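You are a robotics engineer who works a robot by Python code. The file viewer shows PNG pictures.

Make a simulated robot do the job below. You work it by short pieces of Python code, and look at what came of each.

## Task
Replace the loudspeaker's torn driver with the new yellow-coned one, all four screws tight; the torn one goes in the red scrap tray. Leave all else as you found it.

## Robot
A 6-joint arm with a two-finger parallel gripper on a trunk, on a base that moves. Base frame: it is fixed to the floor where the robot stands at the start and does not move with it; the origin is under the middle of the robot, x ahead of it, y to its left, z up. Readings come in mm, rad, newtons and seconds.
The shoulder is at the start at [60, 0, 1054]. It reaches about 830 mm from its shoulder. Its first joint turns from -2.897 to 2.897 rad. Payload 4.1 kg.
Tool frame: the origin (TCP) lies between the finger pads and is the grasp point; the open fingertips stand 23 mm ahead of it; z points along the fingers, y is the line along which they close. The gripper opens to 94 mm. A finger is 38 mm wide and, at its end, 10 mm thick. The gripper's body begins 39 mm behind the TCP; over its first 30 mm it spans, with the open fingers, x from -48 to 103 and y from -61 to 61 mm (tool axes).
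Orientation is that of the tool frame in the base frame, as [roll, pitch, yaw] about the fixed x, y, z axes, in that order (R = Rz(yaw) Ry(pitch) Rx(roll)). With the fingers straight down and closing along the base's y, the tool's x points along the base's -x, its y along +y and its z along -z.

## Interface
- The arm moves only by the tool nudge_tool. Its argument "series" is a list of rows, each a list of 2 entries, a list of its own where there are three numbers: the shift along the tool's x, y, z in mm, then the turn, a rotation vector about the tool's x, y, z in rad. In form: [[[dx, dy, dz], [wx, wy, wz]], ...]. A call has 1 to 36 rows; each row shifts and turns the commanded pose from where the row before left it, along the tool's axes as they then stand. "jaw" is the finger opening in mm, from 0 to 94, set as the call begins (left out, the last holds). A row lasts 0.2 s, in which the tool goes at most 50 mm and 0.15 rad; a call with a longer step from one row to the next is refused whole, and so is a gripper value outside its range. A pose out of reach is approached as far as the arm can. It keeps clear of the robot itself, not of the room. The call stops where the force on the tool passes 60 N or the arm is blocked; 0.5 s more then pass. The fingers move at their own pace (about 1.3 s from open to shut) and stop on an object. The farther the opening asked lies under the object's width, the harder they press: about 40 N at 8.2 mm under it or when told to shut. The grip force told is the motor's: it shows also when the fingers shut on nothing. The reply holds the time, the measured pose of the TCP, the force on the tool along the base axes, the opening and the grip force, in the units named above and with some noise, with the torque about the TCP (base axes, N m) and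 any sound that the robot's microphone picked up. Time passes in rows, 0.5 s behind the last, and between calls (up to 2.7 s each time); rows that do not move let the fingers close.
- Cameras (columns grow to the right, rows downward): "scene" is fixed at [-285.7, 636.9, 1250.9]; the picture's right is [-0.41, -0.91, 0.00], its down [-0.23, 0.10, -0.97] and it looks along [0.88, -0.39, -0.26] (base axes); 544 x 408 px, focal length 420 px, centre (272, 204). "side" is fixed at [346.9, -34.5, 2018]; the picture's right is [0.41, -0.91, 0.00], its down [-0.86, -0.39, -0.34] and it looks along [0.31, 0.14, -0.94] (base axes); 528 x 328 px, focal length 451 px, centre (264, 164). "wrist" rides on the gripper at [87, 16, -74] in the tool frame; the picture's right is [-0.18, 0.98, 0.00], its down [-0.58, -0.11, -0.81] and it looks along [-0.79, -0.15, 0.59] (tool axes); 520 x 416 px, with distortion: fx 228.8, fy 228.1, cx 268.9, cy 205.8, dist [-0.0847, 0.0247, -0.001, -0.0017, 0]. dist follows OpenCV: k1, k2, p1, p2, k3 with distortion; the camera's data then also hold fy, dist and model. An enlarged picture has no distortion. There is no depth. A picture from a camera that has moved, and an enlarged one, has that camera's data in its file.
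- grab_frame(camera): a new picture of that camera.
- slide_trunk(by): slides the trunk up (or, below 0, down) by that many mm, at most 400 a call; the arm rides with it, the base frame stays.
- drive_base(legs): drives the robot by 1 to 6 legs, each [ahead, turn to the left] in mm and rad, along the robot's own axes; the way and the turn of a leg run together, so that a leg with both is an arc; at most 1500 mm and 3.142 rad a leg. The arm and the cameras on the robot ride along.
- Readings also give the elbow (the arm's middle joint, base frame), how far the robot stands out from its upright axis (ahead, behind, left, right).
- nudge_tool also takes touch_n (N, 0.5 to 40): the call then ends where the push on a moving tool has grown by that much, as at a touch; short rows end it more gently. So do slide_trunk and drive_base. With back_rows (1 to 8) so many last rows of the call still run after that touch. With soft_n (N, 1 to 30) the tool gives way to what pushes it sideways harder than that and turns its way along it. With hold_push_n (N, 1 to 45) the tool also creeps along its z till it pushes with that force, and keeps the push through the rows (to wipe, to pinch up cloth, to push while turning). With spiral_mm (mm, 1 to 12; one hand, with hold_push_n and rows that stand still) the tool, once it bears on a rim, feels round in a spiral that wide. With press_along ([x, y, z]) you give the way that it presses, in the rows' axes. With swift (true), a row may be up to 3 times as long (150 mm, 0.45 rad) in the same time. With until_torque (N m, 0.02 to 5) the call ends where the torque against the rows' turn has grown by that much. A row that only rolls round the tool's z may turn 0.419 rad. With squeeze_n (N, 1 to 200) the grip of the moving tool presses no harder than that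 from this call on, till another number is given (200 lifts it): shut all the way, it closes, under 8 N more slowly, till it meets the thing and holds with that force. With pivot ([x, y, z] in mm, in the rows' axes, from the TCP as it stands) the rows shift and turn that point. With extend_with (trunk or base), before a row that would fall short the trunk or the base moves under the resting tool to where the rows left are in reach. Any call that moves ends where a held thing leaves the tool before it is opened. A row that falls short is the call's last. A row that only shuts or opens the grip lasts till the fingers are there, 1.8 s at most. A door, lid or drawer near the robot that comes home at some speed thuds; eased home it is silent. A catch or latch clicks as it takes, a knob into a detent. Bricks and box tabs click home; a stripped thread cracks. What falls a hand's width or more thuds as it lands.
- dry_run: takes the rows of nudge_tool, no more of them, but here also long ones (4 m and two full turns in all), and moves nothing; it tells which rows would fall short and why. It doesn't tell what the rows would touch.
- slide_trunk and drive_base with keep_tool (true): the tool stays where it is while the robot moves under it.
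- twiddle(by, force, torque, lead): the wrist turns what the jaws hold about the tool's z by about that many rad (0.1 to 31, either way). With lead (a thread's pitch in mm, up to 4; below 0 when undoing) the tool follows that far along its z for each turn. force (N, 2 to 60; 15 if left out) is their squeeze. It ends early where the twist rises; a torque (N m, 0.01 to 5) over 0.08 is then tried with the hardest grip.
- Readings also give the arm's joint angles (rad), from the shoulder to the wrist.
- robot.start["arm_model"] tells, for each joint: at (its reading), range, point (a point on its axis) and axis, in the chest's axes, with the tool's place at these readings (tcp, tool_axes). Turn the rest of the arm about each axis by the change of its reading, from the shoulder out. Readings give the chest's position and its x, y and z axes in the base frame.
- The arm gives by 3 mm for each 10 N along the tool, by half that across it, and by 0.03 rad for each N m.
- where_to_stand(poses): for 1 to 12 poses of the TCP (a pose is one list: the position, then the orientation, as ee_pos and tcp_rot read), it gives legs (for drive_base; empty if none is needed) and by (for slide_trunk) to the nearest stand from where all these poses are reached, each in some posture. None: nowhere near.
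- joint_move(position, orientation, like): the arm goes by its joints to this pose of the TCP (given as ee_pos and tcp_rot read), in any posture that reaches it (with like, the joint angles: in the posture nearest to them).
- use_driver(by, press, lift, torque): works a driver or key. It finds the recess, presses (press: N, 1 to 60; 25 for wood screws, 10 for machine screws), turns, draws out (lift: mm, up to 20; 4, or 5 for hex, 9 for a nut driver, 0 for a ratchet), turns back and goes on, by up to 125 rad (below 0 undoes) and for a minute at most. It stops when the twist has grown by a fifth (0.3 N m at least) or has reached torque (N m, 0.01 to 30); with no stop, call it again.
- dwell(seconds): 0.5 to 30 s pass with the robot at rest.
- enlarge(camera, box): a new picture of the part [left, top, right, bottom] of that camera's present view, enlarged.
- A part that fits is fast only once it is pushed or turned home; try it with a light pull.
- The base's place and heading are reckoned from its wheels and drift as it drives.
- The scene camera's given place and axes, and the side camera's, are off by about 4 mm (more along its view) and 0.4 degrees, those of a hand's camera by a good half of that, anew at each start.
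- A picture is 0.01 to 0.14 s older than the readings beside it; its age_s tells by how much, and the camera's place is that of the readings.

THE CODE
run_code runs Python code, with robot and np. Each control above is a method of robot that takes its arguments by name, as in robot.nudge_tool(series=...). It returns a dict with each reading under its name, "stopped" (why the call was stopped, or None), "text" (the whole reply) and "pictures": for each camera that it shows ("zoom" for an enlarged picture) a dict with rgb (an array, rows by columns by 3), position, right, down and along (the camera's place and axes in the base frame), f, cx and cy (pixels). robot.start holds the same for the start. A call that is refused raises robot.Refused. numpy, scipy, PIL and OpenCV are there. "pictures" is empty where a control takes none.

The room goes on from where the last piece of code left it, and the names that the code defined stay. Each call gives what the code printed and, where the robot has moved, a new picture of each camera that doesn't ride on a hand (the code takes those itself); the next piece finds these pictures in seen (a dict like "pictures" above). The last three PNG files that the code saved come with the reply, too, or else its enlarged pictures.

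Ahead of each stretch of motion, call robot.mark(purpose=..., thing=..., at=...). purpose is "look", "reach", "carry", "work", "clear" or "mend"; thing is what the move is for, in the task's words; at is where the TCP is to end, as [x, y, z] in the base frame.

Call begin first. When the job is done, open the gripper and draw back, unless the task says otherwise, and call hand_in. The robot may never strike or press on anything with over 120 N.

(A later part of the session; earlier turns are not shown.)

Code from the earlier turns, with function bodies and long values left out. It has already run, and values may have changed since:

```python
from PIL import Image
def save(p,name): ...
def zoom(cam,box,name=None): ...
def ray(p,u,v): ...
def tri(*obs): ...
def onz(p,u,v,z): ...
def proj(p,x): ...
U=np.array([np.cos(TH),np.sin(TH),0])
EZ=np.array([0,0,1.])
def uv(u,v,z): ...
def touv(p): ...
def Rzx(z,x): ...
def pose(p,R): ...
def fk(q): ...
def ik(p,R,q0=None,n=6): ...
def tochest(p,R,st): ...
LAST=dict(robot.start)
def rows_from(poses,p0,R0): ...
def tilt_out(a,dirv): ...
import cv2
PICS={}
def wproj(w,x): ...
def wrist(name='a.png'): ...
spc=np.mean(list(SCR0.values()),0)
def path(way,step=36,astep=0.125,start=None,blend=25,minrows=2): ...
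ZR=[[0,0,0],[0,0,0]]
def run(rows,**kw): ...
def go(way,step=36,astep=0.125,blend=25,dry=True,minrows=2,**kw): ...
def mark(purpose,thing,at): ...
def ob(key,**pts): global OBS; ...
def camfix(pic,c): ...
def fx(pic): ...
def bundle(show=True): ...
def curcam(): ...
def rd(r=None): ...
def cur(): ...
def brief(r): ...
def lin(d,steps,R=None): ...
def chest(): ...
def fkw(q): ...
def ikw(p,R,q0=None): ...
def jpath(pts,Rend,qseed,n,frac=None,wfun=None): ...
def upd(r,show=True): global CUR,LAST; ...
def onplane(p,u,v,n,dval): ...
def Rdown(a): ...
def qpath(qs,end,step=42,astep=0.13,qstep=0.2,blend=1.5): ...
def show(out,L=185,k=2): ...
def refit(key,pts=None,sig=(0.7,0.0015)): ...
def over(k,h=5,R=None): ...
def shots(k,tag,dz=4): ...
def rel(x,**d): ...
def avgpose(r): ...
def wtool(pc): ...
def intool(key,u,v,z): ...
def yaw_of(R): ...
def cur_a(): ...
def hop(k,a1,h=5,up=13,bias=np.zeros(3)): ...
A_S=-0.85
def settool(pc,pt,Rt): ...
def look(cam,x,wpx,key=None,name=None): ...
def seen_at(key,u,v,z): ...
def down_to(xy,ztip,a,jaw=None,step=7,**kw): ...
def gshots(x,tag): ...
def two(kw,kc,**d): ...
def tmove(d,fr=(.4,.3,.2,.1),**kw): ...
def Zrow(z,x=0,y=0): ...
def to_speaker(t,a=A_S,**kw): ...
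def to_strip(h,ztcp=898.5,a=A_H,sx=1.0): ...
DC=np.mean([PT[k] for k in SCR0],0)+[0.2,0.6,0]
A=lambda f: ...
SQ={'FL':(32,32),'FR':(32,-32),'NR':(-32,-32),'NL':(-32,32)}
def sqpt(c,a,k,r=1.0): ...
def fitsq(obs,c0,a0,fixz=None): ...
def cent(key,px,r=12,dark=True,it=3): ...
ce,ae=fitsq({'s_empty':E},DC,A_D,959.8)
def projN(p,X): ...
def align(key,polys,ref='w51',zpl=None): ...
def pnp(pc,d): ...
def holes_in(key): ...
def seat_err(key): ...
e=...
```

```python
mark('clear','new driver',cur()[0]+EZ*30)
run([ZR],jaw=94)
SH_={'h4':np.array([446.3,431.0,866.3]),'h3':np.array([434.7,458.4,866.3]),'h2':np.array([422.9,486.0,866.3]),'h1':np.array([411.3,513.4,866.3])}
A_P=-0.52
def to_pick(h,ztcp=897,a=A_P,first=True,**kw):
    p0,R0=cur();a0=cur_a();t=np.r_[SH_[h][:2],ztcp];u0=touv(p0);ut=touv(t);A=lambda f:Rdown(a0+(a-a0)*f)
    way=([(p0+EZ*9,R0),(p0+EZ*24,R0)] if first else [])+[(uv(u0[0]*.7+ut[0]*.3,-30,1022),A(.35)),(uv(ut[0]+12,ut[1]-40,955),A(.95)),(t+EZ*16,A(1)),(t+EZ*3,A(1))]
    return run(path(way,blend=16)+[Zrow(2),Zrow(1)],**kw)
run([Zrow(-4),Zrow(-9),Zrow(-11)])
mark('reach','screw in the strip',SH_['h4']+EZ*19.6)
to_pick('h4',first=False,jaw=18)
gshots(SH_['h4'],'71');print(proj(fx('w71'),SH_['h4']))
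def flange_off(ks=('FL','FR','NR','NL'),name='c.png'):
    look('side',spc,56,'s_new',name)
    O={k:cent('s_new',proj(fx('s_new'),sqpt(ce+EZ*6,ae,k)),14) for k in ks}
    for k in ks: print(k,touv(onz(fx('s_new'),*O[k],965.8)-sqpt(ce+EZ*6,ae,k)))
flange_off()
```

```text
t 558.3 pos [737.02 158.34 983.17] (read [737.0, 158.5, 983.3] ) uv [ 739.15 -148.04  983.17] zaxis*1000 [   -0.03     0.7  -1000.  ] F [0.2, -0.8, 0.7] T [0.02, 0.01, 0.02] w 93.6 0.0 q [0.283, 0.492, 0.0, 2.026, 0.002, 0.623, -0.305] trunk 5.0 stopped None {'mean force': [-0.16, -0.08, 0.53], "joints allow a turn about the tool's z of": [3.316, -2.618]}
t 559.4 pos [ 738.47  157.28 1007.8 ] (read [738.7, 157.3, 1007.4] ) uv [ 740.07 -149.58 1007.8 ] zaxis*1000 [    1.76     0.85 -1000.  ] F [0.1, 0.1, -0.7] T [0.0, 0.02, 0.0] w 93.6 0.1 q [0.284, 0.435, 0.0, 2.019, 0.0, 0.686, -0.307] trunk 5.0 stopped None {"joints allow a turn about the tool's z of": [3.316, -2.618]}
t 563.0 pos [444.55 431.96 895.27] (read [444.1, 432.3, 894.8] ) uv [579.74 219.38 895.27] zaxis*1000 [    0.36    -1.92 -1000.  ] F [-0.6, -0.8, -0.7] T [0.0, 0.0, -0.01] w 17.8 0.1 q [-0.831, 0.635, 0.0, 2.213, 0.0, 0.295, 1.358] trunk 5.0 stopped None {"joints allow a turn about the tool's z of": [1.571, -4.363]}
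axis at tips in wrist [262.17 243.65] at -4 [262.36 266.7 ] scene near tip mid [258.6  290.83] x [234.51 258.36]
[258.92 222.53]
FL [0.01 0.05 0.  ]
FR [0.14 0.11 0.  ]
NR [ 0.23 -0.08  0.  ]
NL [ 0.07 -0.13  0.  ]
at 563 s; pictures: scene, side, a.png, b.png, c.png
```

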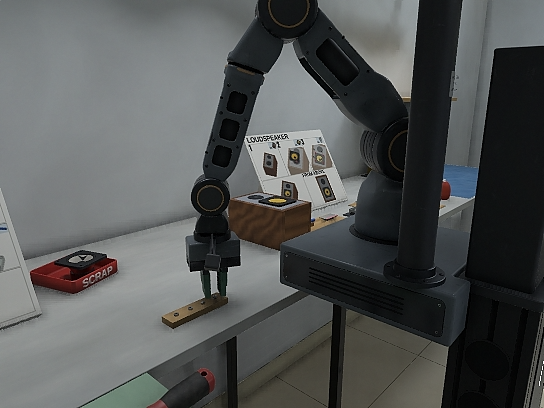

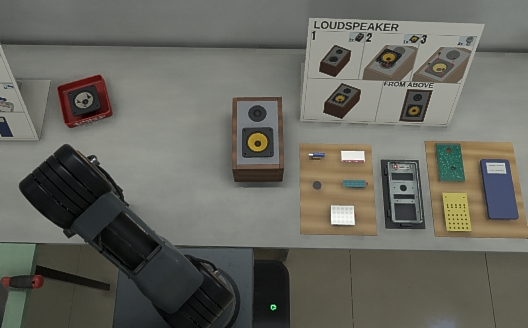

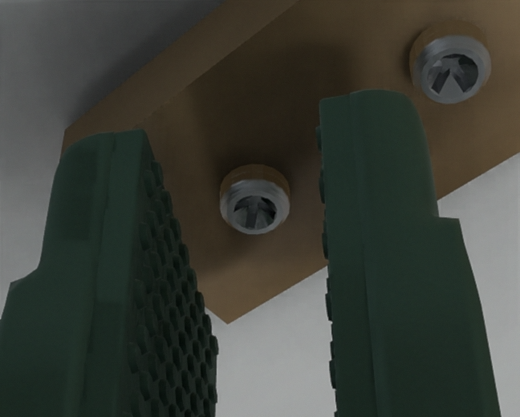

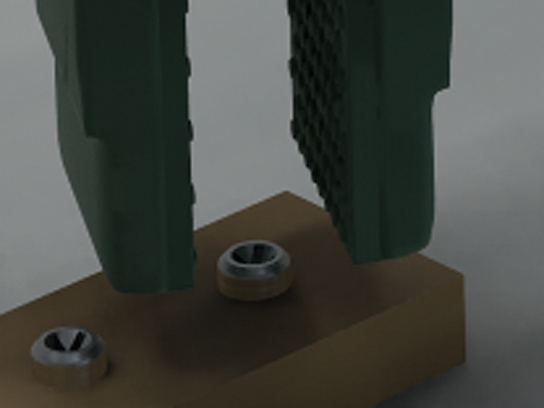

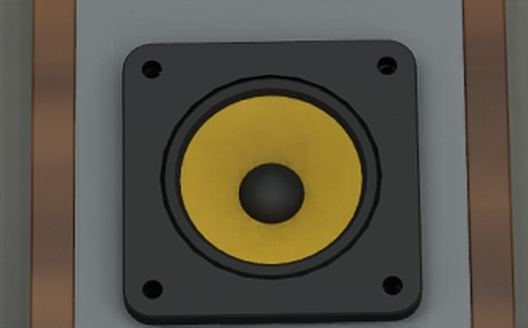

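```python
x=seen_at('w71',255.5,213,866.3);x3=seen_at('w71',452,76,866.3)
m=two('w71','c71',head=((255.5,213),(255,253)))
down_to((x+SH_['h4']+cur()[0])/3,863.2,A_P)
gshots(SH_['h4'],'72')
```

```text
seen at [444.68 431.04 866.3 ] in tool [-0.21 -0.85 28.97]
seen at [432.2 457.5 866.3] in tool [15.1  24.08 28.92]
head [442.42 430.56 868.67] tool [ 1.98 -1.58 26.6 ] wrist ray [ 1.8  -0.48 26.62] scene ray [ 2.16 -2.69 26.58]
t 563.8 pos [445.71 430.96 886.11] (read [446.2, 431.4, 885.0] ) uv [580.39 218.   886.11] zaxis*1000 [    0.41    -1.   -1000.  ] F [-0.5, 0.5, -0.1] T [-0.03, 0.04, 0.0] w 17.8 0.0 q [-0.829, 0.661, 0.0, 2.21, 0.0, 0.272, 1.354] trunk 5.0 stopped None {"joints allow a turn about the tool's z of": [1.571, -4.363]}
axis at tips in wrist [262.1  200.91] at -4 [262.29 224.07] scene near tip mid [265.92 353.5 ] x [234.51 258.36]
at 564 s; pictures: scene, side, a.png, b.png
```

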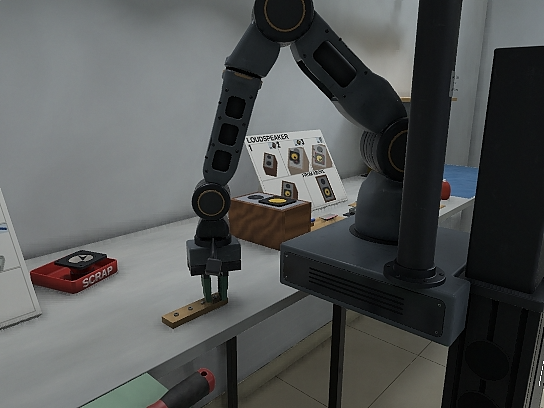

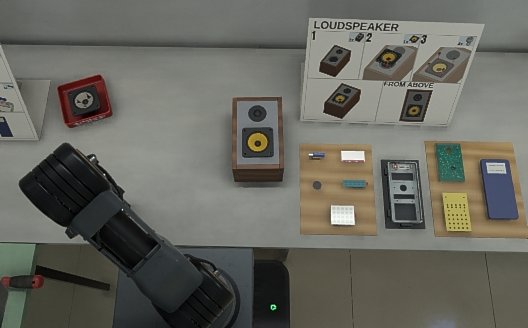

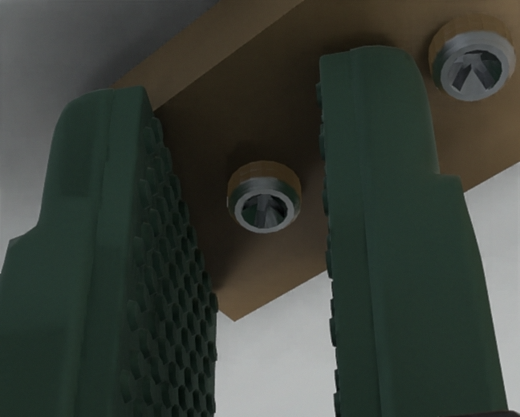

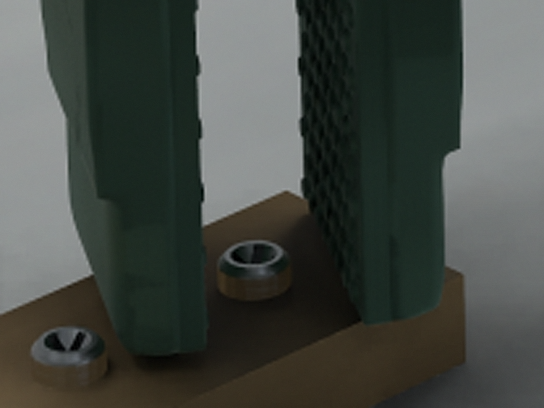

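```python
FH={k:sqpt([737.1,157.9,965.8],0.031,k) for k in SQ};print(FH)
def carry_screw(k,a=A_S,sx=0.8,h=4.0):
    p0,R0=cur();a0=cur_a();u0=touv(p0);t=FH[k]+EZ*(33.3+h)-Rdown(a)[:,0]*sx;ut=touv(t);A=lambda f:Rdown(a0+(a-a0)*f)
    way=[(p0+EZ*14,R0),(p0+EZ*28,R0),(uv(u0[0]+20,u0[1]-50,975),A(.3)),(uv(u0[0]*.55+ut[0]*.45,u0[1]*.3,1020),A(.58)),(uv(u0[0]*.2+ut[0]*.8,-45,1032),A(.84)),(t+EZ*13,A(1)),(t+EZ*3,A(1))]
    print('target',t)
    return run([Zrow(-2),Zrow(-4)]+path(way,blend=14,start=(p0+EZ*6,R0))+[Zrow(2),Zrow(1)])
run([ZR],jaw=0,squeeze_n=26)
z=look('wrist',SH_['h4'],110,'w73','c.png')
if 7.3<LAST['gripper_width']<9.5:
    mark('carry','screw to the near-left hole',FH['NL']+EZ*26)
    carry_screw('NL')
    gshots(FH['NL']+EZ*4,'74');print(proj(fx('w74'),FH['NL']),proj(fx('c74'),FH['NL']))
```

```text
{'FL': array([752.41, 200.49, 965.8 ]), 'FR': array([779.69, 142.59, 965.8 ]), 'NR': array([721.79, 115.31, 965.8 ]), 'NL': array([694.51, 173.21, 965.8 ])}
t 564.8 pos [446.19 431.11 885.96] (read [446.5, 431.5, 884.9] ) uv [580.89 217.94 885.96] zaxis*1000 [    0.57    -0.97 -1000.  ] F [-0.1, -0.6, 0.8] T [0.01, -0.01, -0.03] w 7.5 26.9 q [-0.827, 0.663, 0.0, 2.208, 0.0, 0.272, 1.354] trunk 5.0 stopped None {'mean force': [0.14, -0.06, 0.15], "joints allow a turn about the tool's z of": [1.571, -4.363]}
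target [ 695.24  172.87 1003.1 ]
t 569.1 pos [ 694.47  172.15 1002.93] (read [695.0, 172.5, 1002.6] ) uv [ 705.62 -118.43 1002.93] zaxis*1000 [   2.8    -3.52 -999.99] F [0.7, -0.3, 0.3] T [0.02, -0.01, -0.01] w 7.5 27.3 q [0.227, 0.354, 0.0, 2.178, -0.005, 0.609, 0.639] trunk 5.0 stopped None {"joints allow a turn about the tool's z of": [2.269, -3.665]}
axis at tips in wrist [257.13 286.16] at -4 [257.32 309.13] scene near tip mid [245.74 210.5 ] x [239.1  241.63]
[263.73 206.73] [238.86 264.91]
at 569 s; pictures: scene, side, c.png, a.png, b.png
```

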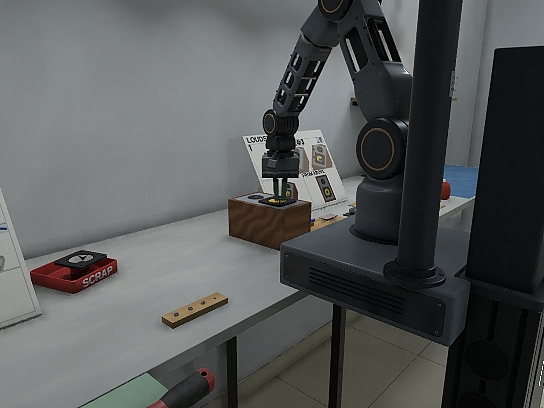

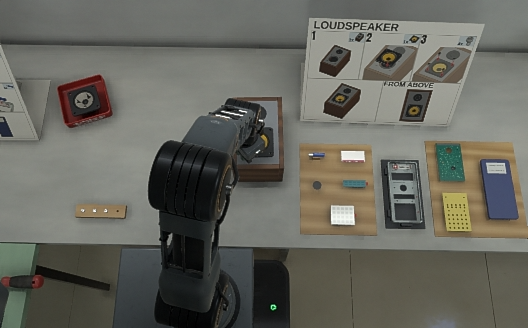

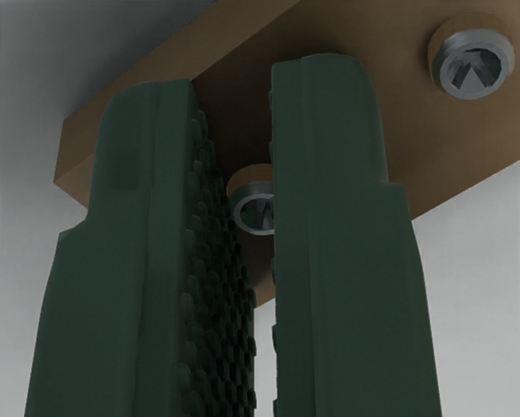

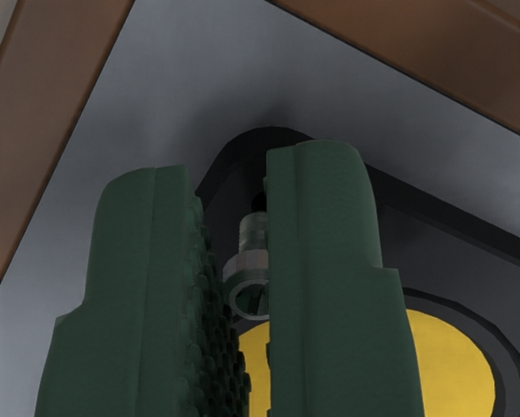

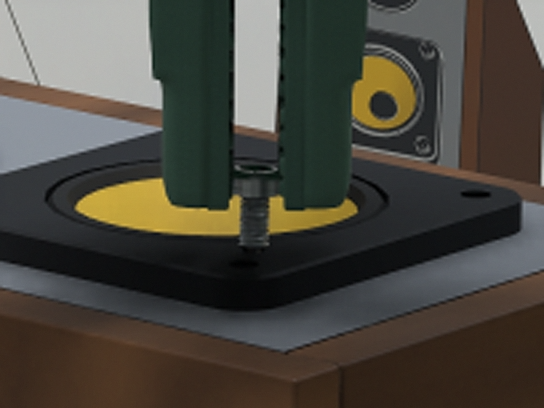

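```python
def crops(tag,x,name='c.png',h=60,s=4):
    ims=[]
    for k in ('w'+tag,'c'+tag):
        c=np.round(proj(fx(k),x)/10).astype(int)*10;im=PICS[k]['rgb'][c[1]-h:c[1]+h,c[0]-h:c[0]+h].astype(float)/255
        im=np.clip((im*1.8)**0.55,0,1);im=cv2.resize((im*255).astype(np.uint8),None,fx=s,fy=s,interpolation=cv2.INTER_CUBIC);im=np.ascontiguousarray(im)
        for j in range(0,2*h,10):
            q=int((j+.5)*s);cv2.line(im,(q,0),(q,6),(255,255,0));cv2.line(im,(0,q),(6,q),(255,255,0))
            if j%20==0: cv2.putText(im,str(c[0]-h+j),(q-12,18),0,.38,(255,255,0));cv2.putText(im,str(c[1]-h+j),(8,q+4),0,.38,(255,255,0))
        ims.append(im);CR[k]=c-h
    Image.fromarray(np.hstack(ims)).save(name)
CR={}
def cw(tag,x,y): return tuple(CR['w'+tag]+np.array([x,y])/4-.4)
def cc(tag,x,y): return tuple(CR['c'+tag]+np.array([x-480,y])/4-.4)
crops('74',FH['NL']+EZ*4)
```

```text
at 569 s; pictures: c.png
```

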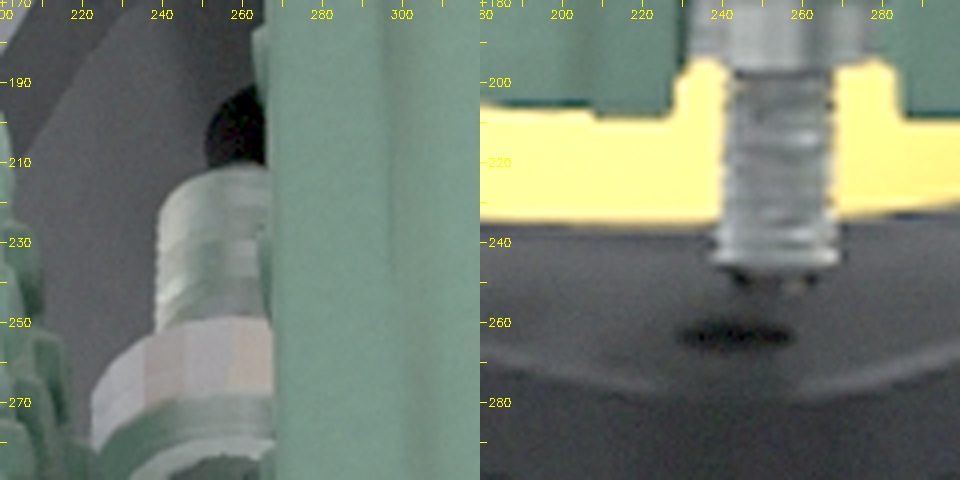

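```python
m=two('w74','c74',hole=((271.5,206),(243.3,263.3)),ring=((257.5,225.5),(254,241.5)),head=((255,299),(257,168)))
d=cur()[1].T@(m['hole']-m['ring']);print(d)
run([Zrow(0.6,d[0]*.5,d[1]*.55),Zrow(0.4,d[0]*.25,d[1]*.25)])
gshots(FH['NL']+EZ*4,'75');crops('75',FH['NL']+EZ*4)
```

```text
hole [694.63 173.25 965.96] tool [ 0.48  1.14 36.97] wrist ray [ 0.51  2.07 37.1 ] scene ray [ 0.44  0.22 36.83]
ring [693.59 171.79 969.79] tool [ 0.77 -0.64 33.14] wrist ray [ 0.81  0.25 33.3 ] scene ray [ 0.73 -1.53 32.99]
head [694.23 170.98 982.13] tool [-0.2  -1.11 20.8 ] wrist ray [-0.16 -0.3  20.98] scene ray [-0.24 -1.92 20.63]
[-0.29  1.78  3.82]
t 569.7 pos [ 695.61  172.47 1001.87] (read [695.5, 172.3, 1002.2] ) uv [ 706.79 -118.59 1001.87] zaxis*1000 [   3.38   -3.86 -999.99] F [-0.5, 0.3, 0.3] T [0.02, 0.0, 0.03] w 7.5 27.0 q [0.225, 0.36, 0.0, 2.173, -0.007, 0.607, 0.642] trunk 5.0 stopped None {"joints allow a turn about the tool's z of": [2.269, -3.665]}
axis at tips in wrist [266.74 281.45] at -4 [266.93 304.44] scene near tip mid [240.94 215.43] x [239.1  241.63]
at 570 s; pictures: scene, side, a.png, b.png, c.png
```

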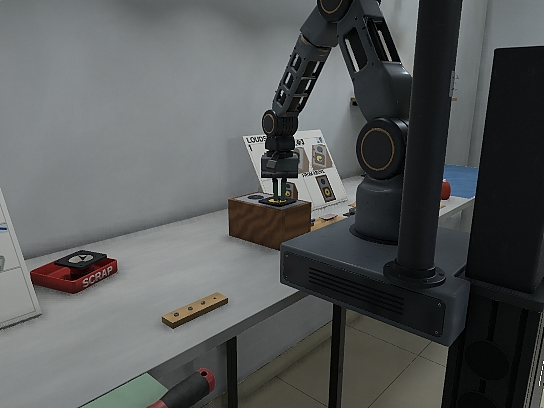

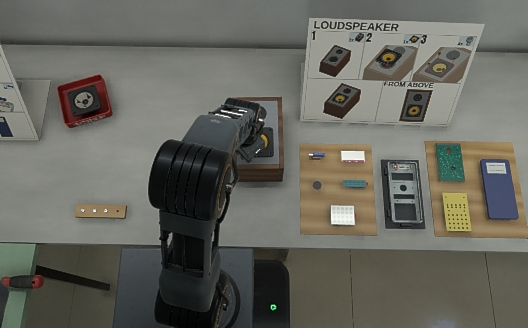

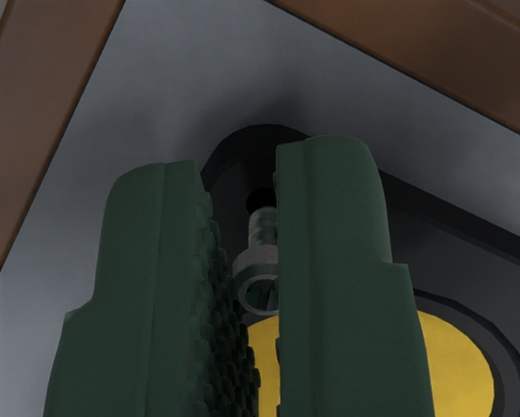

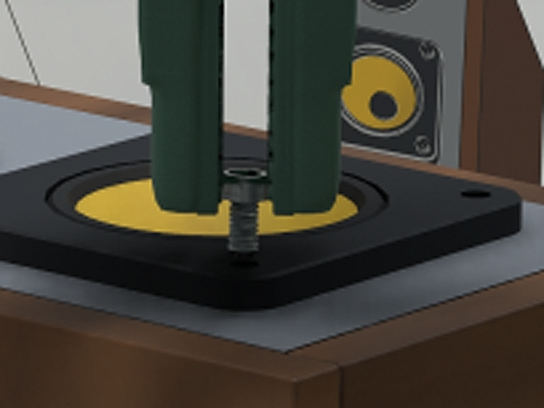

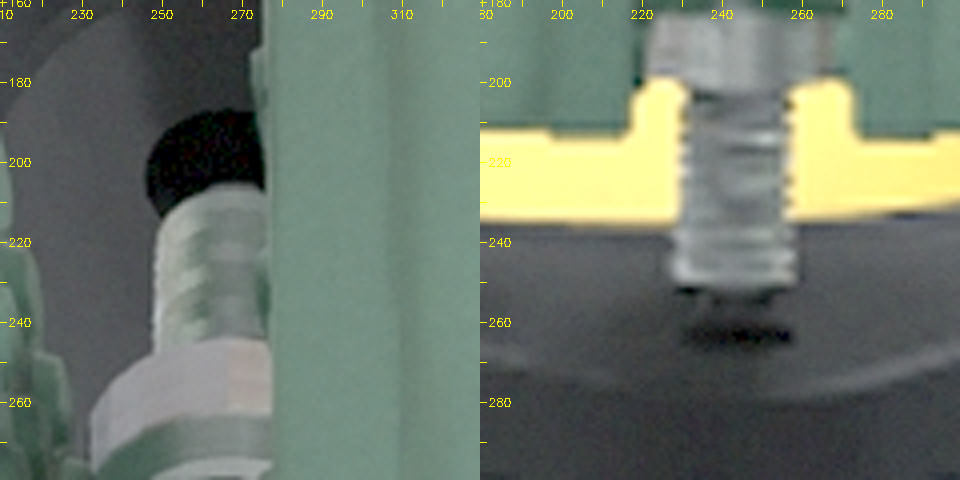

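```python
run([Zrow(0.9)]*3+[Zrow(1.2)]*4+[Zrow(0.8)]*6,touch_n=3.5)
gshots(FH['NL']+EZ*4,'76');crops('76',FH['NL']+EZ*4)
```

```text
t 572.2 pos [694.9  173.66 993.86] (read [694.8, 173.9, 993.5] ) uv [ 706.61 -117.22  993.86] zaxis*1000 [   1.3    -3.79 -999.99] F [-1.2, 0.2, 1.2] T [0.01, 0.04, -0.02] w 7.4 26.9 q [0.225, 0.38, 0.0, 2.175, -0.007, 0.586, 0.642] trunk 5.0 stopped stopped in row 10: the force on the tool changed by as much as was asked; the commanded pose now lies on the row's line, as far along as the tool got {"joints allow a turn about the tool's z of": [2.269, -3.665], 'stopped in row 10': "the force on the tool changed by as much as was asked; the commanded pose now lies on the row's line, as far along as the tool got"}
axis at tips in wrist [271.79 229.43] at -4 [271.98 252.56] scene near tip mid [235.83 264.51] x [239.1  241.63]
at 572 s; pictures: scene, side, a.png, b.png, c.png
```

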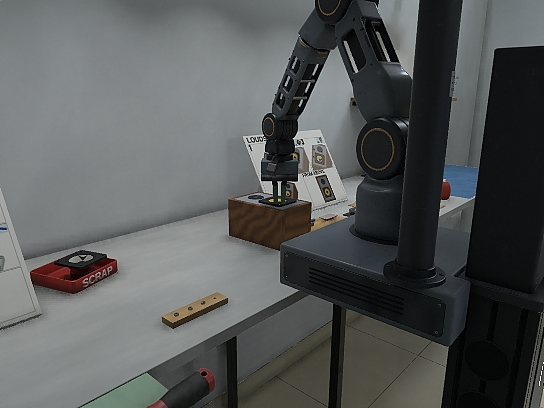

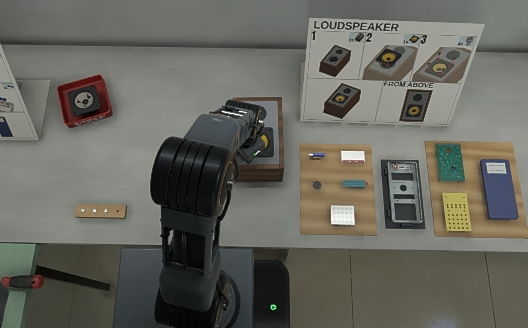

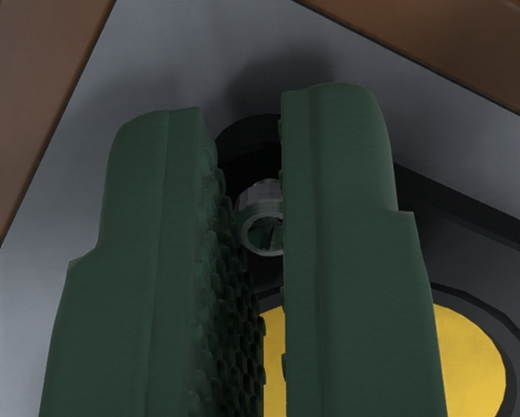

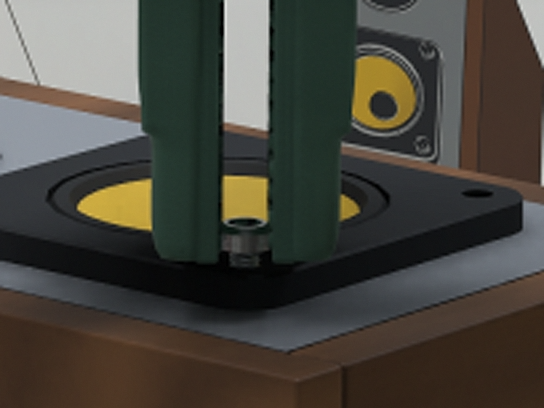

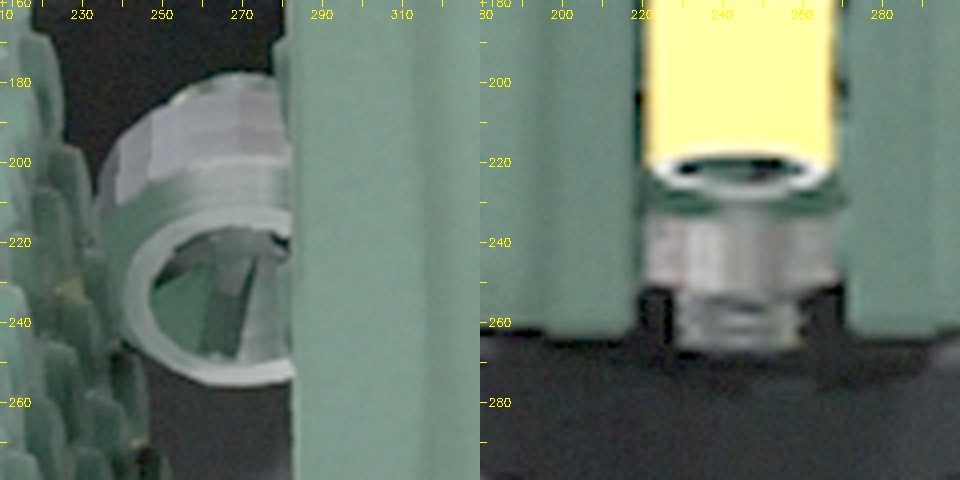

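```python
mark('work','start near-left screw',cur()[0]-EZ*2)
r=upd(robot.twiddle(by=15.7,force=15,lead=0.8),False);brief(r)
gshots(FH['NL']+EZ*4,'77');crops('77',FH['NL']+EZ*4)
```

```text
t 608.2 pos [695.08 173.38 991.2 ] (read [695.5, 172.6, 991.3] ) uv [ 706.67 -117.55  991.2 ] zaxis*1000 [   0.97  -14.4  -999.9 ] F [0.4, 0.4, 0.3] T [-0.02, 0.0, 0.02] w 14.6 0.0 q [0.218, 0.387, 0.0, 2.173, -0.026, 0.583, 0.674] trunk 5.0 stopped None {'mean force': [0.08, -0.05, 0.12], 'fingers rolled': 15.708, 'strokes': 7}
axis at tips in wrist [267.   205.41] at -4 [267.19 228.57] scene near tip mid [237.22 280.09] x [239.1  241.63]
at 608 s; pictures: scene, side, a.png, b.png, c.png
```

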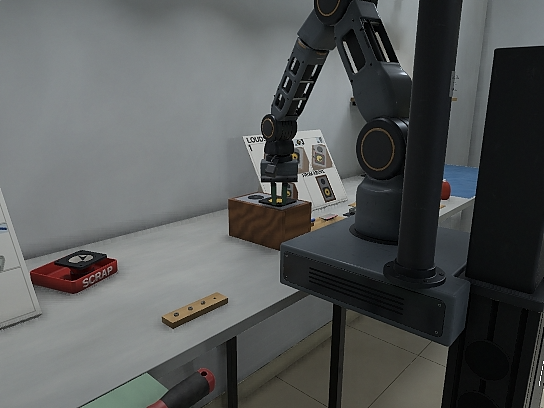

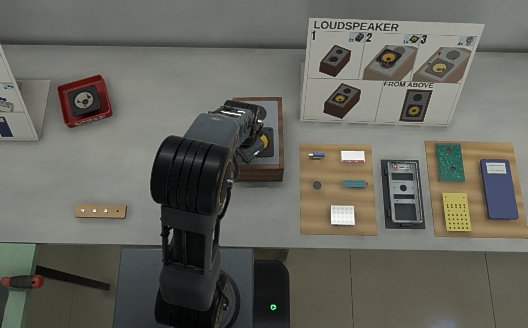

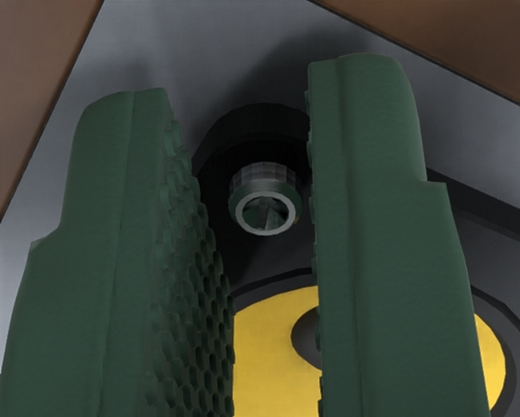

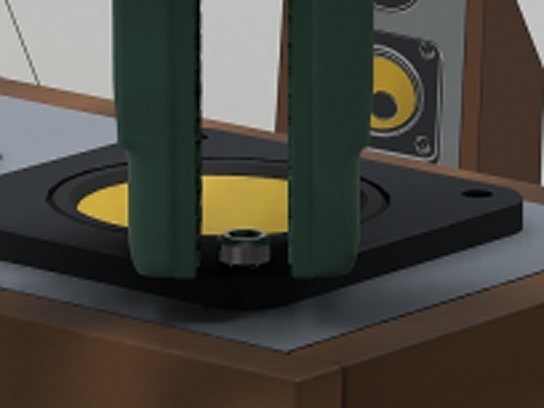

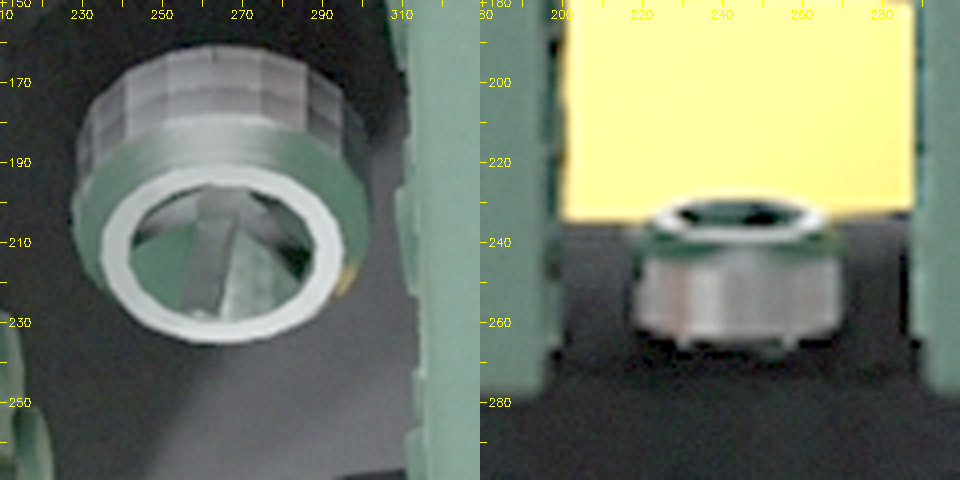

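```python
for h in SH_: SH_[h]=SH_[h]+[-0.9,-0.2,0]
mark('reach','screw in the strip',SH_['h3']+EZ*19.6)
to_pick('h3',jaw=18)
gshots(SH_['h3'],'78');print(proj(fx('w78'),SH_['h3']))
flange_off(('FL','FR','NR'))
```

```text
t 612.1 pos [433.64 457.85 897.4 ] (read [433.4, 457.4, 897.4] ) uv [580.03 247.46 897.4 ] zaxis*1000 [    0.54     1.67 -1000.  ] F [-0.4, -0.2, -0.6] T [0.01, 0.03, 0.03] w 18.5 0.0 q [-0.881, 0.66, 0.0, 2.138, 0.003, 0.342, 1.41] trunk 5.0 stopped None {"joints allow a turn about the tool's z of": [1.571, -4.363]}
axis at tips in wrist [261.96 262.44] at -4 [262.15 285.48] scene near tip mid [261.11 270.99] x [235.39 259.37]
[264.2  218.56]
FL [-0.15 -0.21  0.  ]
FR [ 0.16 -0.09  0.  ]
NR [ 0.23 -0.42  0.  ]
at 612 s; pictures: scene, side, a.png, b.png, c.png
```

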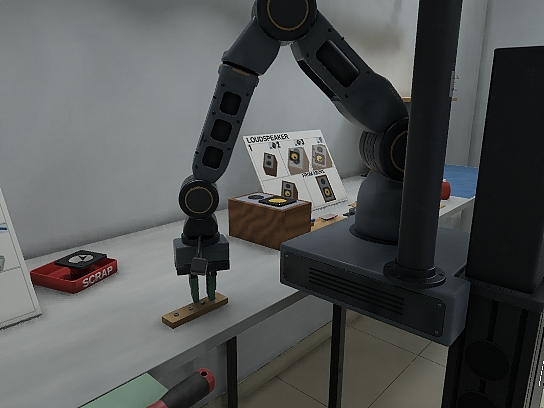

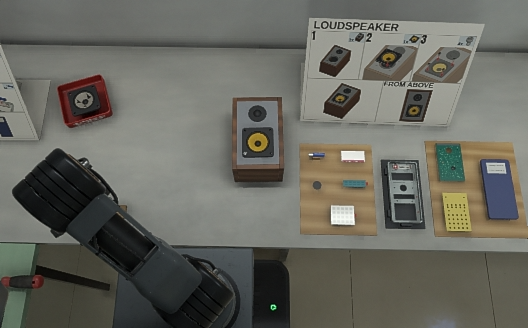

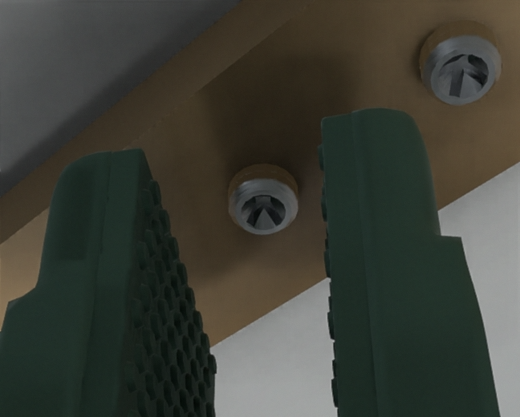

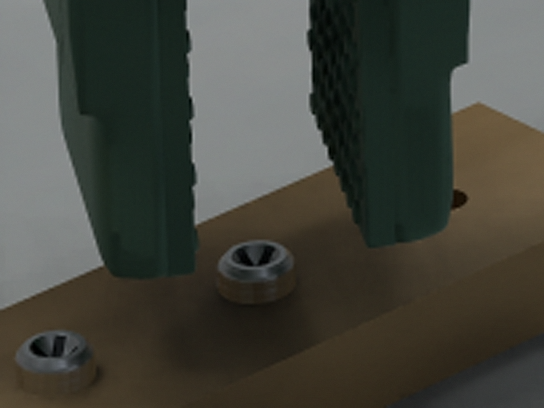

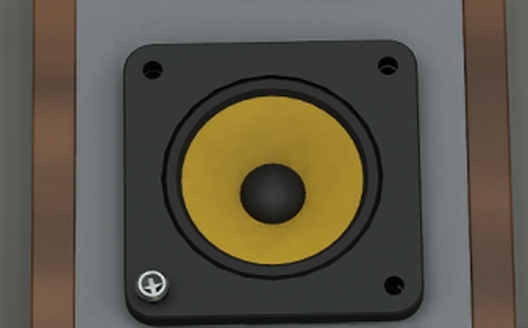

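```python
x=seen_at('w78',263.5,213,866.3)
down_to((x+SH_['h3']+cur()[0])/3,862.8,A_P)
gshots(SH_['h3'],'79')
```

```text
seen at [432.92 458.37 866.3 ] in tool [ 0.79  0.39 31.1 ]
t 613.0 pos [432.7  458.13 885.03] (read [432.6, 458.5, 885.7] ) uv [579.27 248.1  885.03] zaxis*1000 [    0.38     0.13 -1000.  ] F [-0.1, -0.3, -0.4] T [0.0, -0.03, 0.05] w 18.5 0.0 q [-0.887, 0.698, 0.0, 2.128, 0.003, 0.318, 1.405] trunk 5.0 stopped None {"joints allow a turn about the tool's z of": [1.571, -4.363]}
axis at tips in wrist [267.01 191.23] at -4 [267.2  214.42] scene near tip mid [266.45 371.29] x [235.39 259.37]
at 613 s; pictures: scene, side, a.png, b.png
```

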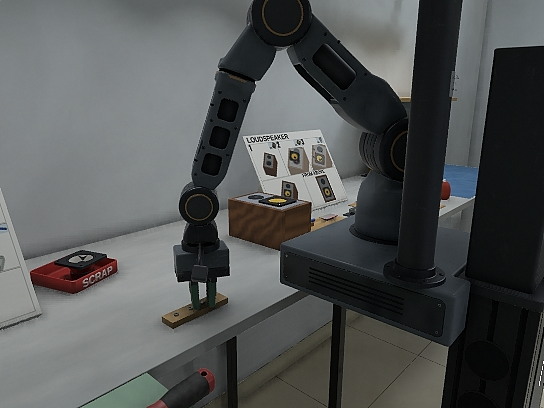

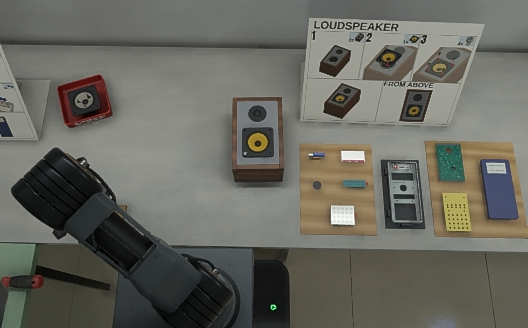

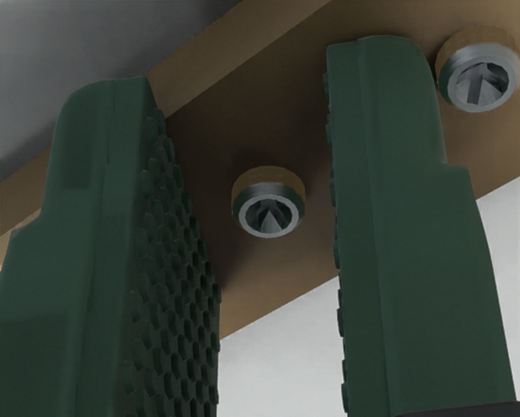

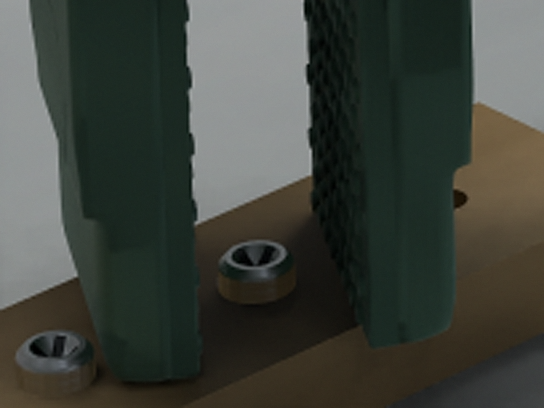

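```python
run([ZR],jaw=0,squeeze_n=26)
if 7.2<LAST['gripper_width']<9.5:
    mark('carry','screw to the far-right hole',FH['FR']+EZ*26)
    carry_screw('FR',a=-0.9,sx=0.2,h=3.0)
    gshots(FH['FR']+EZ*4,'80');crops('80',FH['FR']+EZ*4)
```

```text
t 614.1 pos [432.78 458.56 885.12] (read [432.5, 458.7, 885.7] ) uv [579.53 248.46 885.12] zaxis*1000 [    1.06     0.59 -1000.  ] F [-0.2, -1.4, 0.1] T [-0.01, -0.03, 0.03] w 8.1 26.7 q [-0.887, 0.698, 0.0, 2.126, 0.0, 0.318, 1.408] trunk 5.0 stopped None {'mean force': [0.05, -0.22, 0.52], "joints allow a turn about the tool's z of": [1.571, -4.363]}
target [ 779.86  142.5  1002.1 ]
t 618.8 pos [ 778.68  141.14 1003.71] (read [778.6, 141.6, 1004.3] ) uv [ 770.53 -180.39 1003.71] zaxis*1000 [  -3.81   -1.89 -999.99] F [0.7, 0.6, -0.3] T [-0.05, -0.02, -0.01] w 8.1 26.0 q [0.333, 0.538, 0.0, 1.861, -0.002, 0.747, 0.576] trunk 5.0 stopped None {"joints allow a turn about the tool's z of": [2.443, -3.491]}
axis at tips in wrist [252.63 276.66] at -4 [252.82 299.63] scene near tip mid [242.87 207.94] x [238.03 242.91]
at 619 s; pictures: scene, side, a.png, b.png, c.png
```

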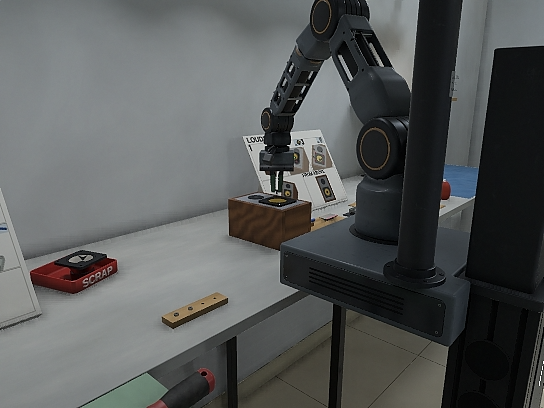

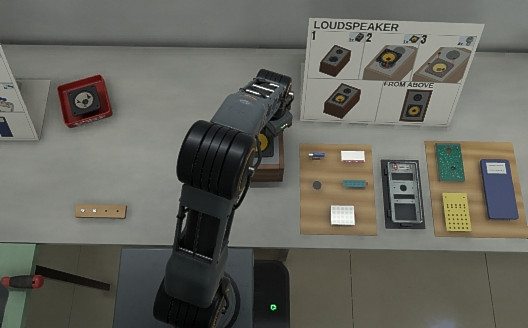

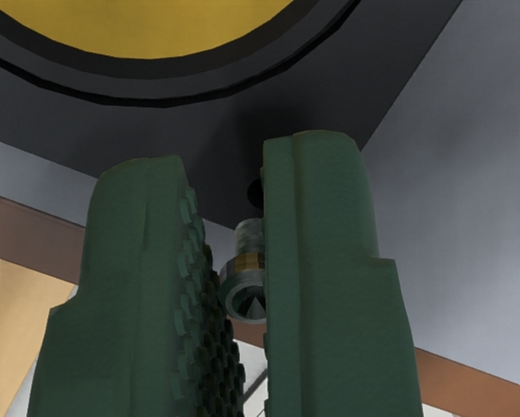

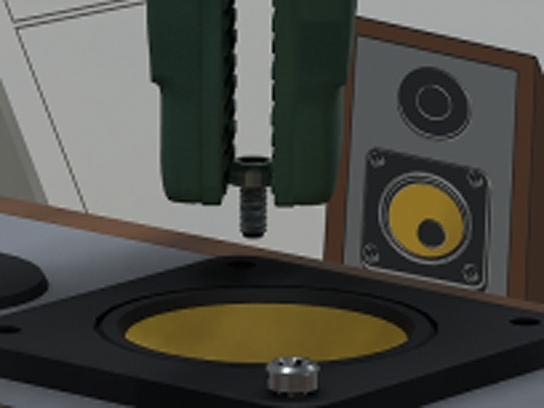

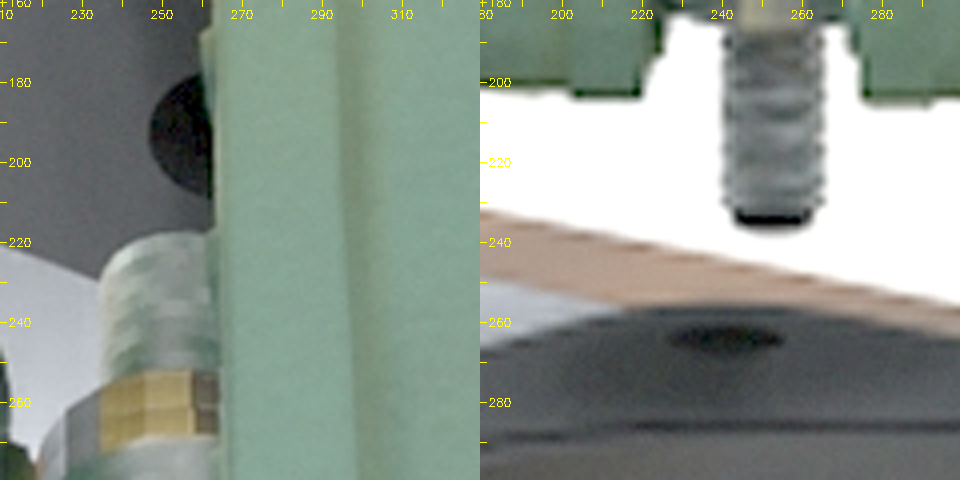

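```python
m=two('w80','c80',hole=((267.5,193.5),(240.7,264.3)),ring=((253.3,232),(252.7,229)),head=((251,303),(253,161)))
d=cur()[1].T@(m['hole']-m['ring']);print(d)
tmove([d[0]*.7,d[1]*.72,d[2]-3.6],fr=(.5,.3,.2))
gshots(FH['FR']+EZ*4,'81');crops('81',FH['FR']+EZ*4)
```

```text
hole [778.99 142.73 965.99] tool [ 0.38  1.68 37.72] wrist ray [ 0.42  2.13 37.81] scene ray [ 0.33  1.24 37.63]
ring [778.63 140.61 972.35] tool [-0.28 -0.38 31.36] wrist ray [-0.23  0.09 31.47] scene ray [-0.33 -0.85 31.25]
head [778.79 140.36 984.81] tool [-0.51 -0.57 18.9 ] wrist ray [-0.48 -0.31 18.97] scene ray [-0.54 -0.82 18.83]
[0.66 2.06 6.35]
t 619.6 pos [ 779.36  142.58 1000.86] (read [779.1, 143.5, 1002.0] ) uv [ 771.73 -179.34 1000.86] zaxis*1000 [  -4.12   -1.8  -999.99] F [0.7, -0.8, 1.0] T [-0.01, 0.0, 0.02] w 8.1 26.6 q [0.33, 0.545, 0.0, 1.859, -0.002, 0.742, 0.579] trunk 5.0 stopped None {"joints allow a turn about the tool's z of": [2.443, -3.491]}
axis at tips in wrist [261.96 257.94] at -4 [262.15 280.98] scene near tip mid [233.71 223.62] x [238.03 242.91]
at 620 s; pictures: scene, side, a.png, b.png, c.png
```

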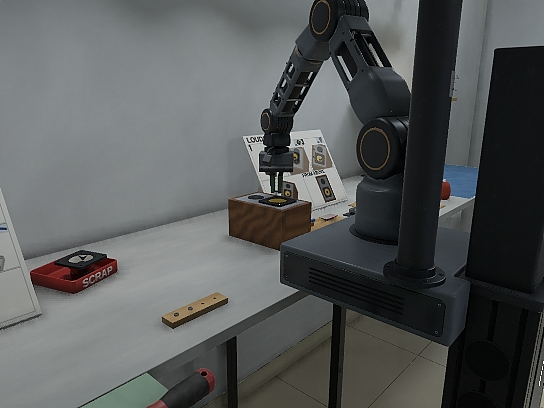

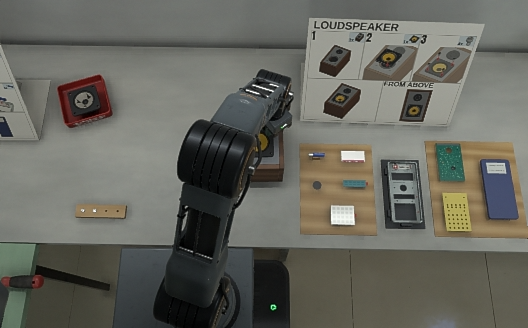

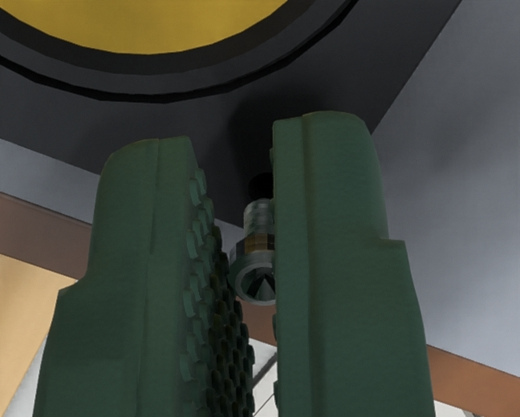

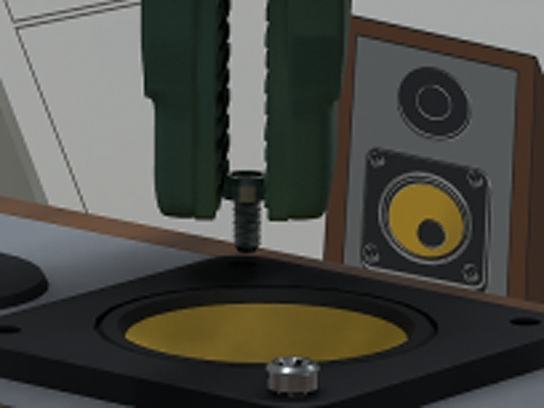

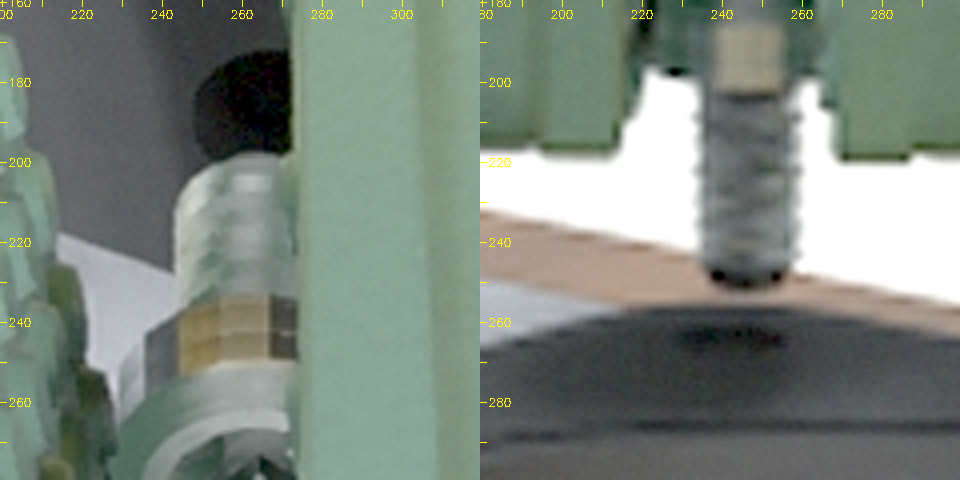

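```python
m=two('w81','c81',hole=((268.7,188),(240.7,264.3)),ring=((262,212.7),(246.3,243.5)))
d=cur()[1].T@(m['hole']-m['ring']);print(d)
run([Zrow(0.9,d[0]*.6,d[1]*.75)]+[Zrow(0.9)]*3+[Zrow(1.2)]*4+[Zrow(0.8)]*6,touch_n=3.5)
gshots(FH['FR']+EZ*4,'82');crops('82',FH['FR']+EZ*4)
```

```text
hole [778.83 143.12 965.99] tool [ 0.62  0.35 34.87] wrist ray [ 0.7   1.07 35.02] scene ray [ 0.55 -0.38 34.71]
ring [779.04 141.9  969.66] tool [-0.13 -0.64 31.21] wrist ray [-0.06  0.04 31.37] scene ray [-0.21 -1.32 31.05]
[0.76 0.99 3.66]
t 622.1 pos [779.43 142.97 992.25] (read [780.0, 142.8, 993.1] ) uv [ 771.95 -179.01  992.25] zaxis*1000 [  -4.25   -2.51 -999.99] F [0.3, -1.0, 0.7] T [-0.01, 0.0, 0.03] w 7.8 25.9 q [0.328, 0.565, 0.0, 1.859, -0.002, 0.723, 0.581] trunk 5.0 stopped stopped in row 10: the force on the tool changed by as much as was asked; the commanded pose now lies on the row's line, as far along as the tool got {"joints allow a turn about the tool's z of": [2.443, -3.491], 'stopped in row 10': "the force on the tool changed by as much as was asked; the commanded pose now lies on the row's line, as far along as the tool got"}
axis at tips in wrist [262.1  205.41] at -4 [262.29 228.57] scene near tip mid [231.19 271.26] x [238.03 242.91]
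at 622 s; pictures: scene, side, a.png, b.png, c.png
```

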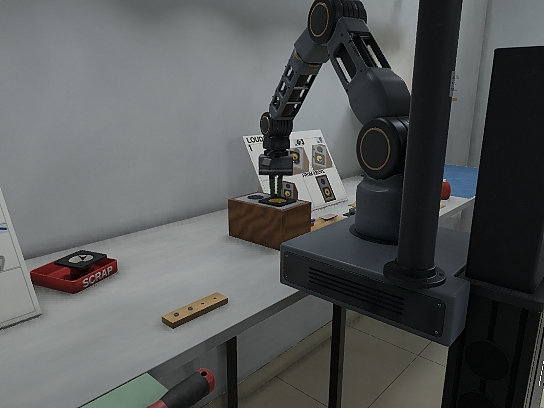

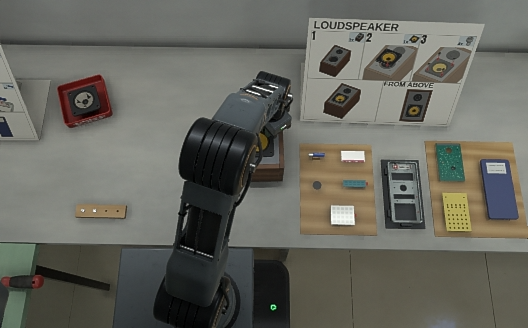

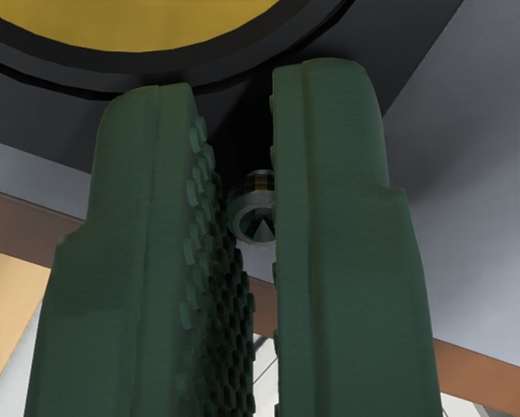

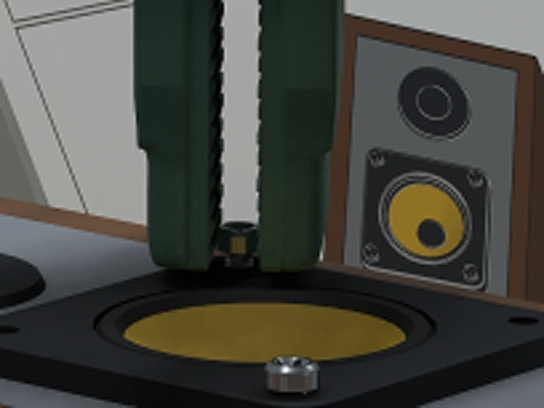

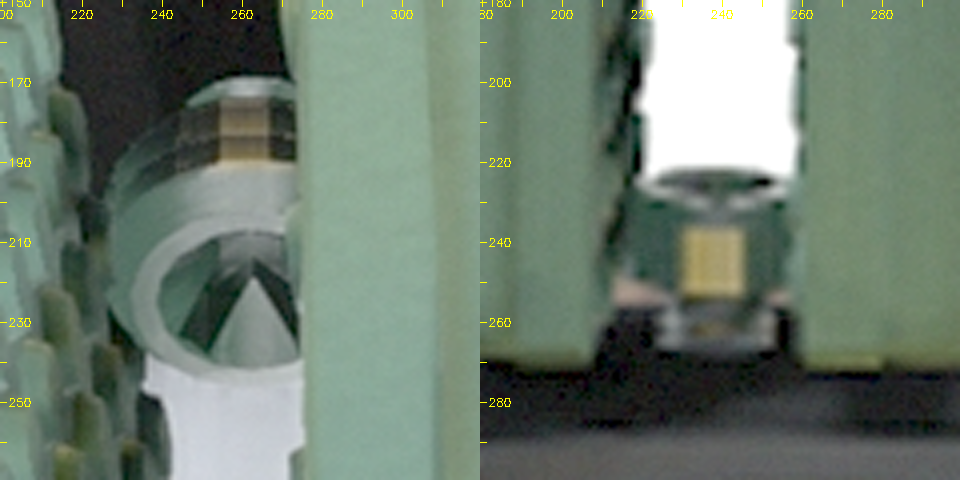

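```python
mark('work','start far-right screw',cur()[0]-EZ*2)
r=upd(robot.twiddle(by=15.7,force=15,lead=0.8),False);brief(r)
gshots(FH['FR']+EZ*4,'83');crops('83',FH['FR']+EZ*4)
```

```text
t 658.1 pos [779.79 143.31 988.92] (read [780.2, 143.7, 988.4] ) uv [ 772.41 -178.84  988.92] zaxis*1000 [  -0.35  -11.69 -999.93] F [-0.6, -0.7, 0.6] T [0.02, -0.01, -0.01] w 14.7 0.0 q [0.325, 0.572, 0.0, 1.857, -0.017, 0.714, 0.609] trunk 5.0 stopped None {'mean force': [-0.15, 0.05, 0.11], 'fingers rolled': 15.708, 'strokes': 7}
axis at tips in wrist [262.11 186.42] at -4 [262.3  209.59] scene near tip mid [227.92 289.9 ] x [238.03 242.91]
at 658 s; pictures: scene, side, a.png, b.png, c.png
```

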